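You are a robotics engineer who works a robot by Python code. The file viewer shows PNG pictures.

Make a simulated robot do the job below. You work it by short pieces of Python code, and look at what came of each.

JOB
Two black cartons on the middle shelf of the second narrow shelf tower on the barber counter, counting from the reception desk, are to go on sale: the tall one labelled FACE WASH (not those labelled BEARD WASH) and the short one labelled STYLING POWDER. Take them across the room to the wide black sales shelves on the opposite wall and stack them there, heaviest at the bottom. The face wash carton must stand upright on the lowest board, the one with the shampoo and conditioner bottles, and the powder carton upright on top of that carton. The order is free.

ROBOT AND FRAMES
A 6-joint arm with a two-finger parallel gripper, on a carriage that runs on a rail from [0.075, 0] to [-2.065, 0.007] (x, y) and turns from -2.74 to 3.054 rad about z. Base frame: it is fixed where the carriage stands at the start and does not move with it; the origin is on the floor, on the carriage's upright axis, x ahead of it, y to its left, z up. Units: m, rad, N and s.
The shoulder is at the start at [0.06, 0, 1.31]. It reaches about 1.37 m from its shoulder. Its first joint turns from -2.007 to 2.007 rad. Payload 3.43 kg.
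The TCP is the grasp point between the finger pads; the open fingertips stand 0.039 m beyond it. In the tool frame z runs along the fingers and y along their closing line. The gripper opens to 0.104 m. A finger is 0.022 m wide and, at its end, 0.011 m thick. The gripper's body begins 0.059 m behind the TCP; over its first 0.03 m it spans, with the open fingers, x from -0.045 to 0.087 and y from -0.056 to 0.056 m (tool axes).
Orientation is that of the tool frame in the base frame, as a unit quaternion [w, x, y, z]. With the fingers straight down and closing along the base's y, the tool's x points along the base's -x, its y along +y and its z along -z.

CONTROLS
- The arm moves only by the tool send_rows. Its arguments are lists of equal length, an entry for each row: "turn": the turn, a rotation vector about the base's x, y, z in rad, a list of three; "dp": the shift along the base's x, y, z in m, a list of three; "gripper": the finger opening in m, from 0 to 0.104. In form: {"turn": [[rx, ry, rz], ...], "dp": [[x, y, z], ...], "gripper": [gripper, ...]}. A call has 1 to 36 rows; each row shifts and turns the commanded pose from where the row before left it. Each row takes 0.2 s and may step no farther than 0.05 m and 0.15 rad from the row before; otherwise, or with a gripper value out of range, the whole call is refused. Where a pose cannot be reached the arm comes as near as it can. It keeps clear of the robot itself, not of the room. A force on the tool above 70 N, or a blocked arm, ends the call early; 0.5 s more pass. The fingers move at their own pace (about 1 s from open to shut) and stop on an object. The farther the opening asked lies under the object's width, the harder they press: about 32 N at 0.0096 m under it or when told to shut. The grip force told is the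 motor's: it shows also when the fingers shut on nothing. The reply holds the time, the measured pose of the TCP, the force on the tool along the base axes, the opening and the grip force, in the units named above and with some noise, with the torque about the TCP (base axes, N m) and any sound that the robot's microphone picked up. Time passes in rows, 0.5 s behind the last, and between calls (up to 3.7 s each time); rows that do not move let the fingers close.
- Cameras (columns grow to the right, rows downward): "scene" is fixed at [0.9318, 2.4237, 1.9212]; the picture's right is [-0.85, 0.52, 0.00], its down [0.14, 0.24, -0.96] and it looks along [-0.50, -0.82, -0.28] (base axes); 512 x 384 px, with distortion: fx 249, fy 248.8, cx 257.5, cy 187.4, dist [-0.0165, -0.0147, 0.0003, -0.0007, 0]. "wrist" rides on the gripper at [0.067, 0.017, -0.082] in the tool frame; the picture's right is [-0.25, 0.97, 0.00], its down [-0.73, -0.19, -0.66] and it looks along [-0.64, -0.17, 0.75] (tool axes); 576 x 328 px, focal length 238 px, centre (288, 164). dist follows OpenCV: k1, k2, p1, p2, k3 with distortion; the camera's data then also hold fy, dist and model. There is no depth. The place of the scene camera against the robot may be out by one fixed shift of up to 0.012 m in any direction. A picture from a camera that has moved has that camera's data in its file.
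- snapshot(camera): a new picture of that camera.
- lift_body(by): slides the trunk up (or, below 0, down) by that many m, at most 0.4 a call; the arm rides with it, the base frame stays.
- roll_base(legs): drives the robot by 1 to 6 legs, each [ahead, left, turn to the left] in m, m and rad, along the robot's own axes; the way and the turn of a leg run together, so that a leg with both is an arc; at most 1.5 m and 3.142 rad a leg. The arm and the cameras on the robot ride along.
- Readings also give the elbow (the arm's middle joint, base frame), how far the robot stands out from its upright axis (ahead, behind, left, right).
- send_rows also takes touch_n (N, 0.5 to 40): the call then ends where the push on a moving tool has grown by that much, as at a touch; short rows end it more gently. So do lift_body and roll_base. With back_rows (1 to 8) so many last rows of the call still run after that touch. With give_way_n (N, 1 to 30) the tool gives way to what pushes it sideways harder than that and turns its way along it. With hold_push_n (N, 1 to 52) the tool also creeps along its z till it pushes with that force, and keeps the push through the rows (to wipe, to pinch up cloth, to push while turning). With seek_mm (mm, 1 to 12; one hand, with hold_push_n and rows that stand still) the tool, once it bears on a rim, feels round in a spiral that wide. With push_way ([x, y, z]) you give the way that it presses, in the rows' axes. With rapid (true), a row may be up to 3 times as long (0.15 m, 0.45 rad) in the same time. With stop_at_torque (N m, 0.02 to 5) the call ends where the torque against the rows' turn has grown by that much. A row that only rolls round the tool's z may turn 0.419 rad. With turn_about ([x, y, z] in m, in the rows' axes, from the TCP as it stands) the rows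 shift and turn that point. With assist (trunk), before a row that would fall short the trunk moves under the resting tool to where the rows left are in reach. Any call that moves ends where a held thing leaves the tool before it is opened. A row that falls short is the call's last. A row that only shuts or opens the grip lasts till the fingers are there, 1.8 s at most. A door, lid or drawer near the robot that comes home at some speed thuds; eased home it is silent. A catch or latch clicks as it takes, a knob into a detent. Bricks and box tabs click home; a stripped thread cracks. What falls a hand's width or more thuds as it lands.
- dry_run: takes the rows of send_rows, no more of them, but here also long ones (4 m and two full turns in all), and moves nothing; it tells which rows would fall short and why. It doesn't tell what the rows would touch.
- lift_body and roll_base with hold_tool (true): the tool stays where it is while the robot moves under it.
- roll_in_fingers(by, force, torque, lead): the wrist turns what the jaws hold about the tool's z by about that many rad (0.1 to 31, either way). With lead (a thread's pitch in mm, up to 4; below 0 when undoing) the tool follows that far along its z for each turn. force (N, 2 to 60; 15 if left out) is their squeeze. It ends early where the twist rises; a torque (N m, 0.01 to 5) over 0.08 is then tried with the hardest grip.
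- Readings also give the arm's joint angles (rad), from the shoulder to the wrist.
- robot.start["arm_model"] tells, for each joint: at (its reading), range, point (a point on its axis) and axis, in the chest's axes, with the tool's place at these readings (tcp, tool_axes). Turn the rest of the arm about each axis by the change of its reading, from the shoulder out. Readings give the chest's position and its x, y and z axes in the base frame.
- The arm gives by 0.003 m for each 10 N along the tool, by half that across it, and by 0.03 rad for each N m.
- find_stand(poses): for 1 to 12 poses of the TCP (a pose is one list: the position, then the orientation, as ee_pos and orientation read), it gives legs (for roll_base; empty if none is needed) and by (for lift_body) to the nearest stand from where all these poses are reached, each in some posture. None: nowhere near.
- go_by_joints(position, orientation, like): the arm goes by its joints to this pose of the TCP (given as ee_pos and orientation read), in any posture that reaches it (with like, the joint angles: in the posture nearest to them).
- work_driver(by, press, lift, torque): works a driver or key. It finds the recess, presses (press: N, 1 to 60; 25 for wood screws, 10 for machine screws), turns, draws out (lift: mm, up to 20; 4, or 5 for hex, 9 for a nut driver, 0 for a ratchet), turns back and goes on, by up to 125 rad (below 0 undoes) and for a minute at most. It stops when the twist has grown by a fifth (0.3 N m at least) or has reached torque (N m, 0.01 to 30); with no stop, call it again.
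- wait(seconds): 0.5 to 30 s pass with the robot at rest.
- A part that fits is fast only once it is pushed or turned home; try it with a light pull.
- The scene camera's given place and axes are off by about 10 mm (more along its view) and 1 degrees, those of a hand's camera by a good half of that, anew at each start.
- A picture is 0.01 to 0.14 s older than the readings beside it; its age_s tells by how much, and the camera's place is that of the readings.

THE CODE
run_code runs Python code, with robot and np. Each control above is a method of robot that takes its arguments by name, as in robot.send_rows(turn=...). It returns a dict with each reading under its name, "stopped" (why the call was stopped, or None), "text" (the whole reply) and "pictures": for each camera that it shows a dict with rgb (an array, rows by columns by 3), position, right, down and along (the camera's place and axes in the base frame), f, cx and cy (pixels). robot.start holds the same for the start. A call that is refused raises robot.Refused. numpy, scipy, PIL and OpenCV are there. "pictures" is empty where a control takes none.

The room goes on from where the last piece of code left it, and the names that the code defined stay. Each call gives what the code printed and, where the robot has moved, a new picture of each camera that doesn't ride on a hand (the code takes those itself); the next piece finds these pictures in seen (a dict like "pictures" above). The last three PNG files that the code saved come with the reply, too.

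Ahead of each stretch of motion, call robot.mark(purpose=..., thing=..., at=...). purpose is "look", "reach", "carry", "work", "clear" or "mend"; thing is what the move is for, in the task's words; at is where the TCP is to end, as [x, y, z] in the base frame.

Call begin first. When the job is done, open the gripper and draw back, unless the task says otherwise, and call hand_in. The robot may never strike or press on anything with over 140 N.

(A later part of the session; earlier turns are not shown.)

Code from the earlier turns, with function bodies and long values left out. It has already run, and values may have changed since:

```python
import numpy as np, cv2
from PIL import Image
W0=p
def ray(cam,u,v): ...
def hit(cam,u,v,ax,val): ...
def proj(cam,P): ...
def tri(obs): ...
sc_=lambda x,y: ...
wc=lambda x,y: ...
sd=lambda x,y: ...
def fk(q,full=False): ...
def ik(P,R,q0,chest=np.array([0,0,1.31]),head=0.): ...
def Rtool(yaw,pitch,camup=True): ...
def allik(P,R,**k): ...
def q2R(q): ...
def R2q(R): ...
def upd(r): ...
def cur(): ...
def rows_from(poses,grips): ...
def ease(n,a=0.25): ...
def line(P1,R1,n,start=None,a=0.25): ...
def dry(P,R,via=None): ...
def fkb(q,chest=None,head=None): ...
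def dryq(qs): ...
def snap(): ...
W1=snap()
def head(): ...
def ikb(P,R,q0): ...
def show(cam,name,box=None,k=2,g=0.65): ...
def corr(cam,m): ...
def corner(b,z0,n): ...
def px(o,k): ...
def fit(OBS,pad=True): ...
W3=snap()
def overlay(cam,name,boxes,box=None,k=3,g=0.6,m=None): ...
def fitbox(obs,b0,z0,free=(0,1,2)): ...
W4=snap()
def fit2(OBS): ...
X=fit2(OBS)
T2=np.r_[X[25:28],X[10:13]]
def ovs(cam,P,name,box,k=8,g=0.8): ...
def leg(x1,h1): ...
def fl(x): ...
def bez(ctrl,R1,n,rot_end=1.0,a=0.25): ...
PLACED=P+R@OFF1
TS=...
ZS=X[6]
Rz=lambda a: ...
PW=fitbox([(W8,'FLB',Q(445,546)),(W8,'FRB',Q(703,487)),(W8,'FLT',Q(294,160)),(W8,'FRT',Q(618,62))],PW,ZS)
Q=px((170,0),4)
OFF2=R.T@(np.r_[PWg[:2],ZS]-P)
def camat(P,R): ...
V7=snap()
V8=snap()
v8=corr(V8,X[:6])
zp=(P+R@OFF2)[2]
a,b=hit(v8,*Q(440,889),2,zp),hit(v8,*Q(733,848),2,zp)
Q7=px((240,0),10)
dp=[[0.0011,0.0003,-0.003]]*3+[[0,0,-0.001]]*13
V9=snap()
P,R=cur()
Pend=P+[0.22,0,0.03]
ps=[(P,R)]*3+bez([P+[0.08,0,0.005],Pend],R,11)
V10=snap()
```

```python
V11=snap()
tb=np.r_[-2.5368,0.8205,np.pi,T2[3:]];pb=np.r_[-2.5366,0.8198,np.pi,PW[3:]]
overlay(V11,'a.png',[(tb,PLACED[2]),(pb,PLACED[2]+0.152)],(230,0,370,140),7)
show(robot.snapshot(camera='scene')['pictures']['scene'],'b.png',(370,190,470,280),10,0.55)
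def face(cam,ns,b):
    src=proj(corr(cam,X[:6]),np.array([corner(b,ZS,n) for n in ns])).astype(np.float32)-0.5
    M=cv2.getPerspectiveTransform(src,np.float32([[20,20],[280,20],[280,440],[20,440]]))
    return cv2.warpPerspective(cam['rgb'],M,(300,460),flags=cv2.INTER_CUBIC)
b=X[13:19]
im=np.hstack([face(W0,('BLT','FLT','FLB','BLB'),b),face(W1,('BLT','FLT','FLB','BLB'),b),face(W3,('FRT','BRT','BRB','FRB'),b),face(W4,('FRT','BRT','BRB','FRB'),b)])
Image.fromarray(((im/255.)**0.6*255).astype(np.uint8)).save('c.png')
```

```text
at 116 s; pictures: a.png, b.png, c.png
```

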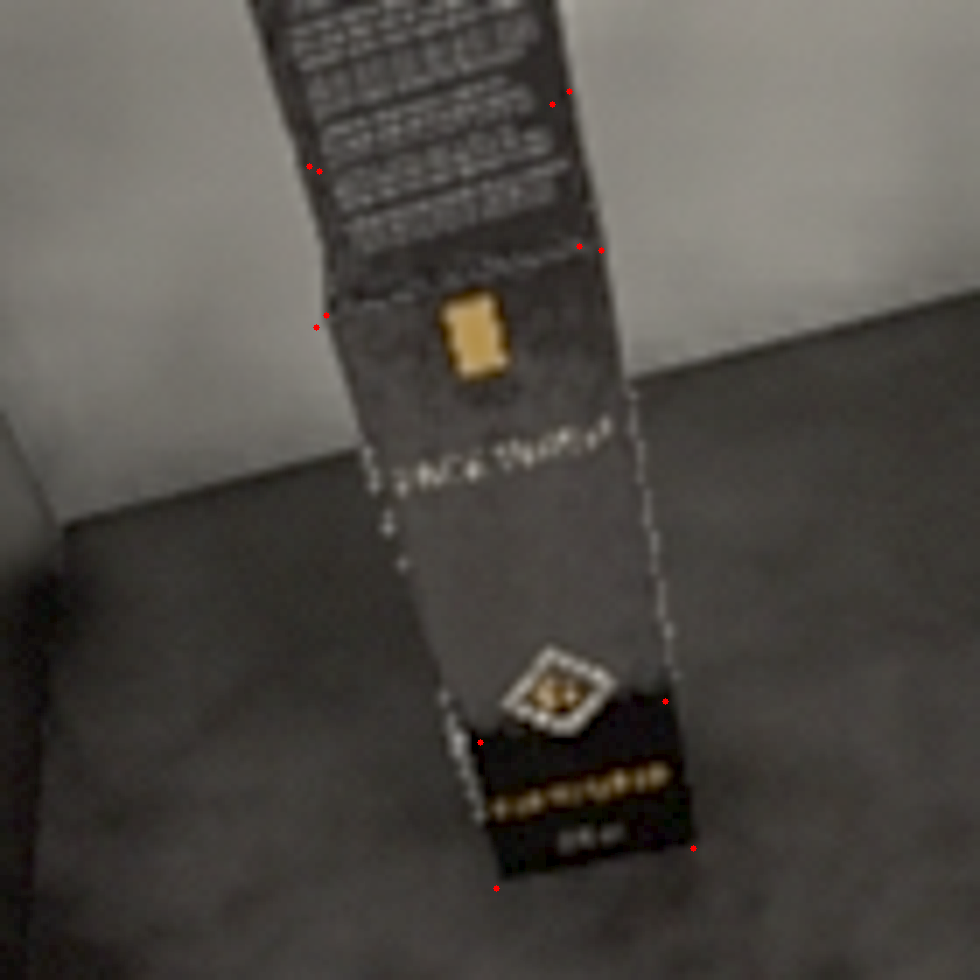

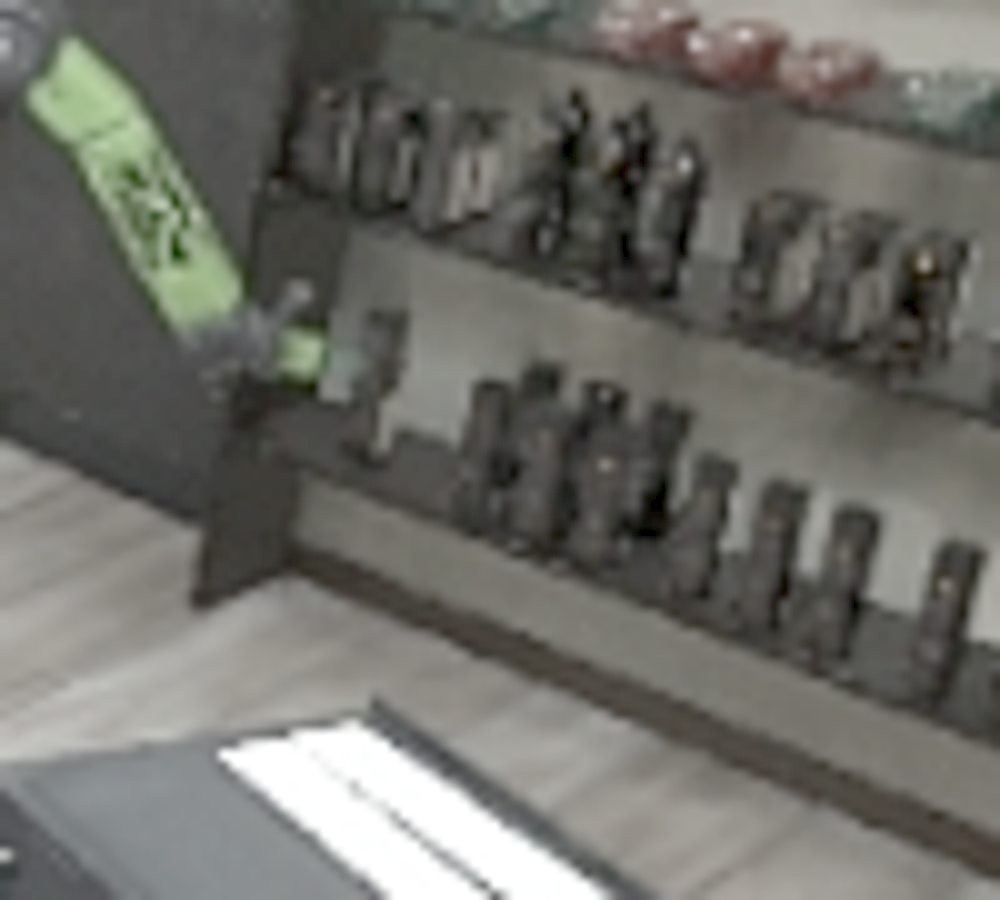

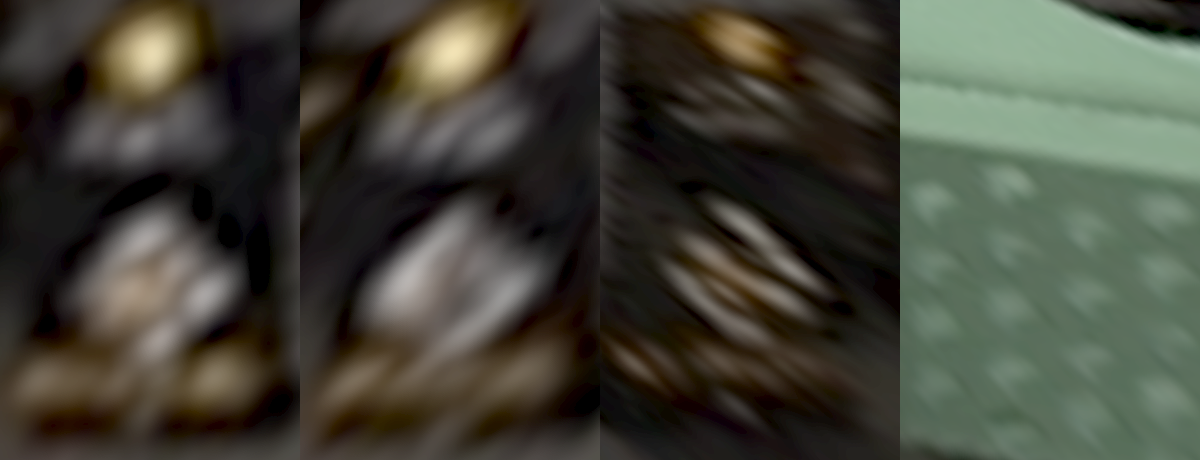

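Request:
hand_in()

```text
Handed in.
```

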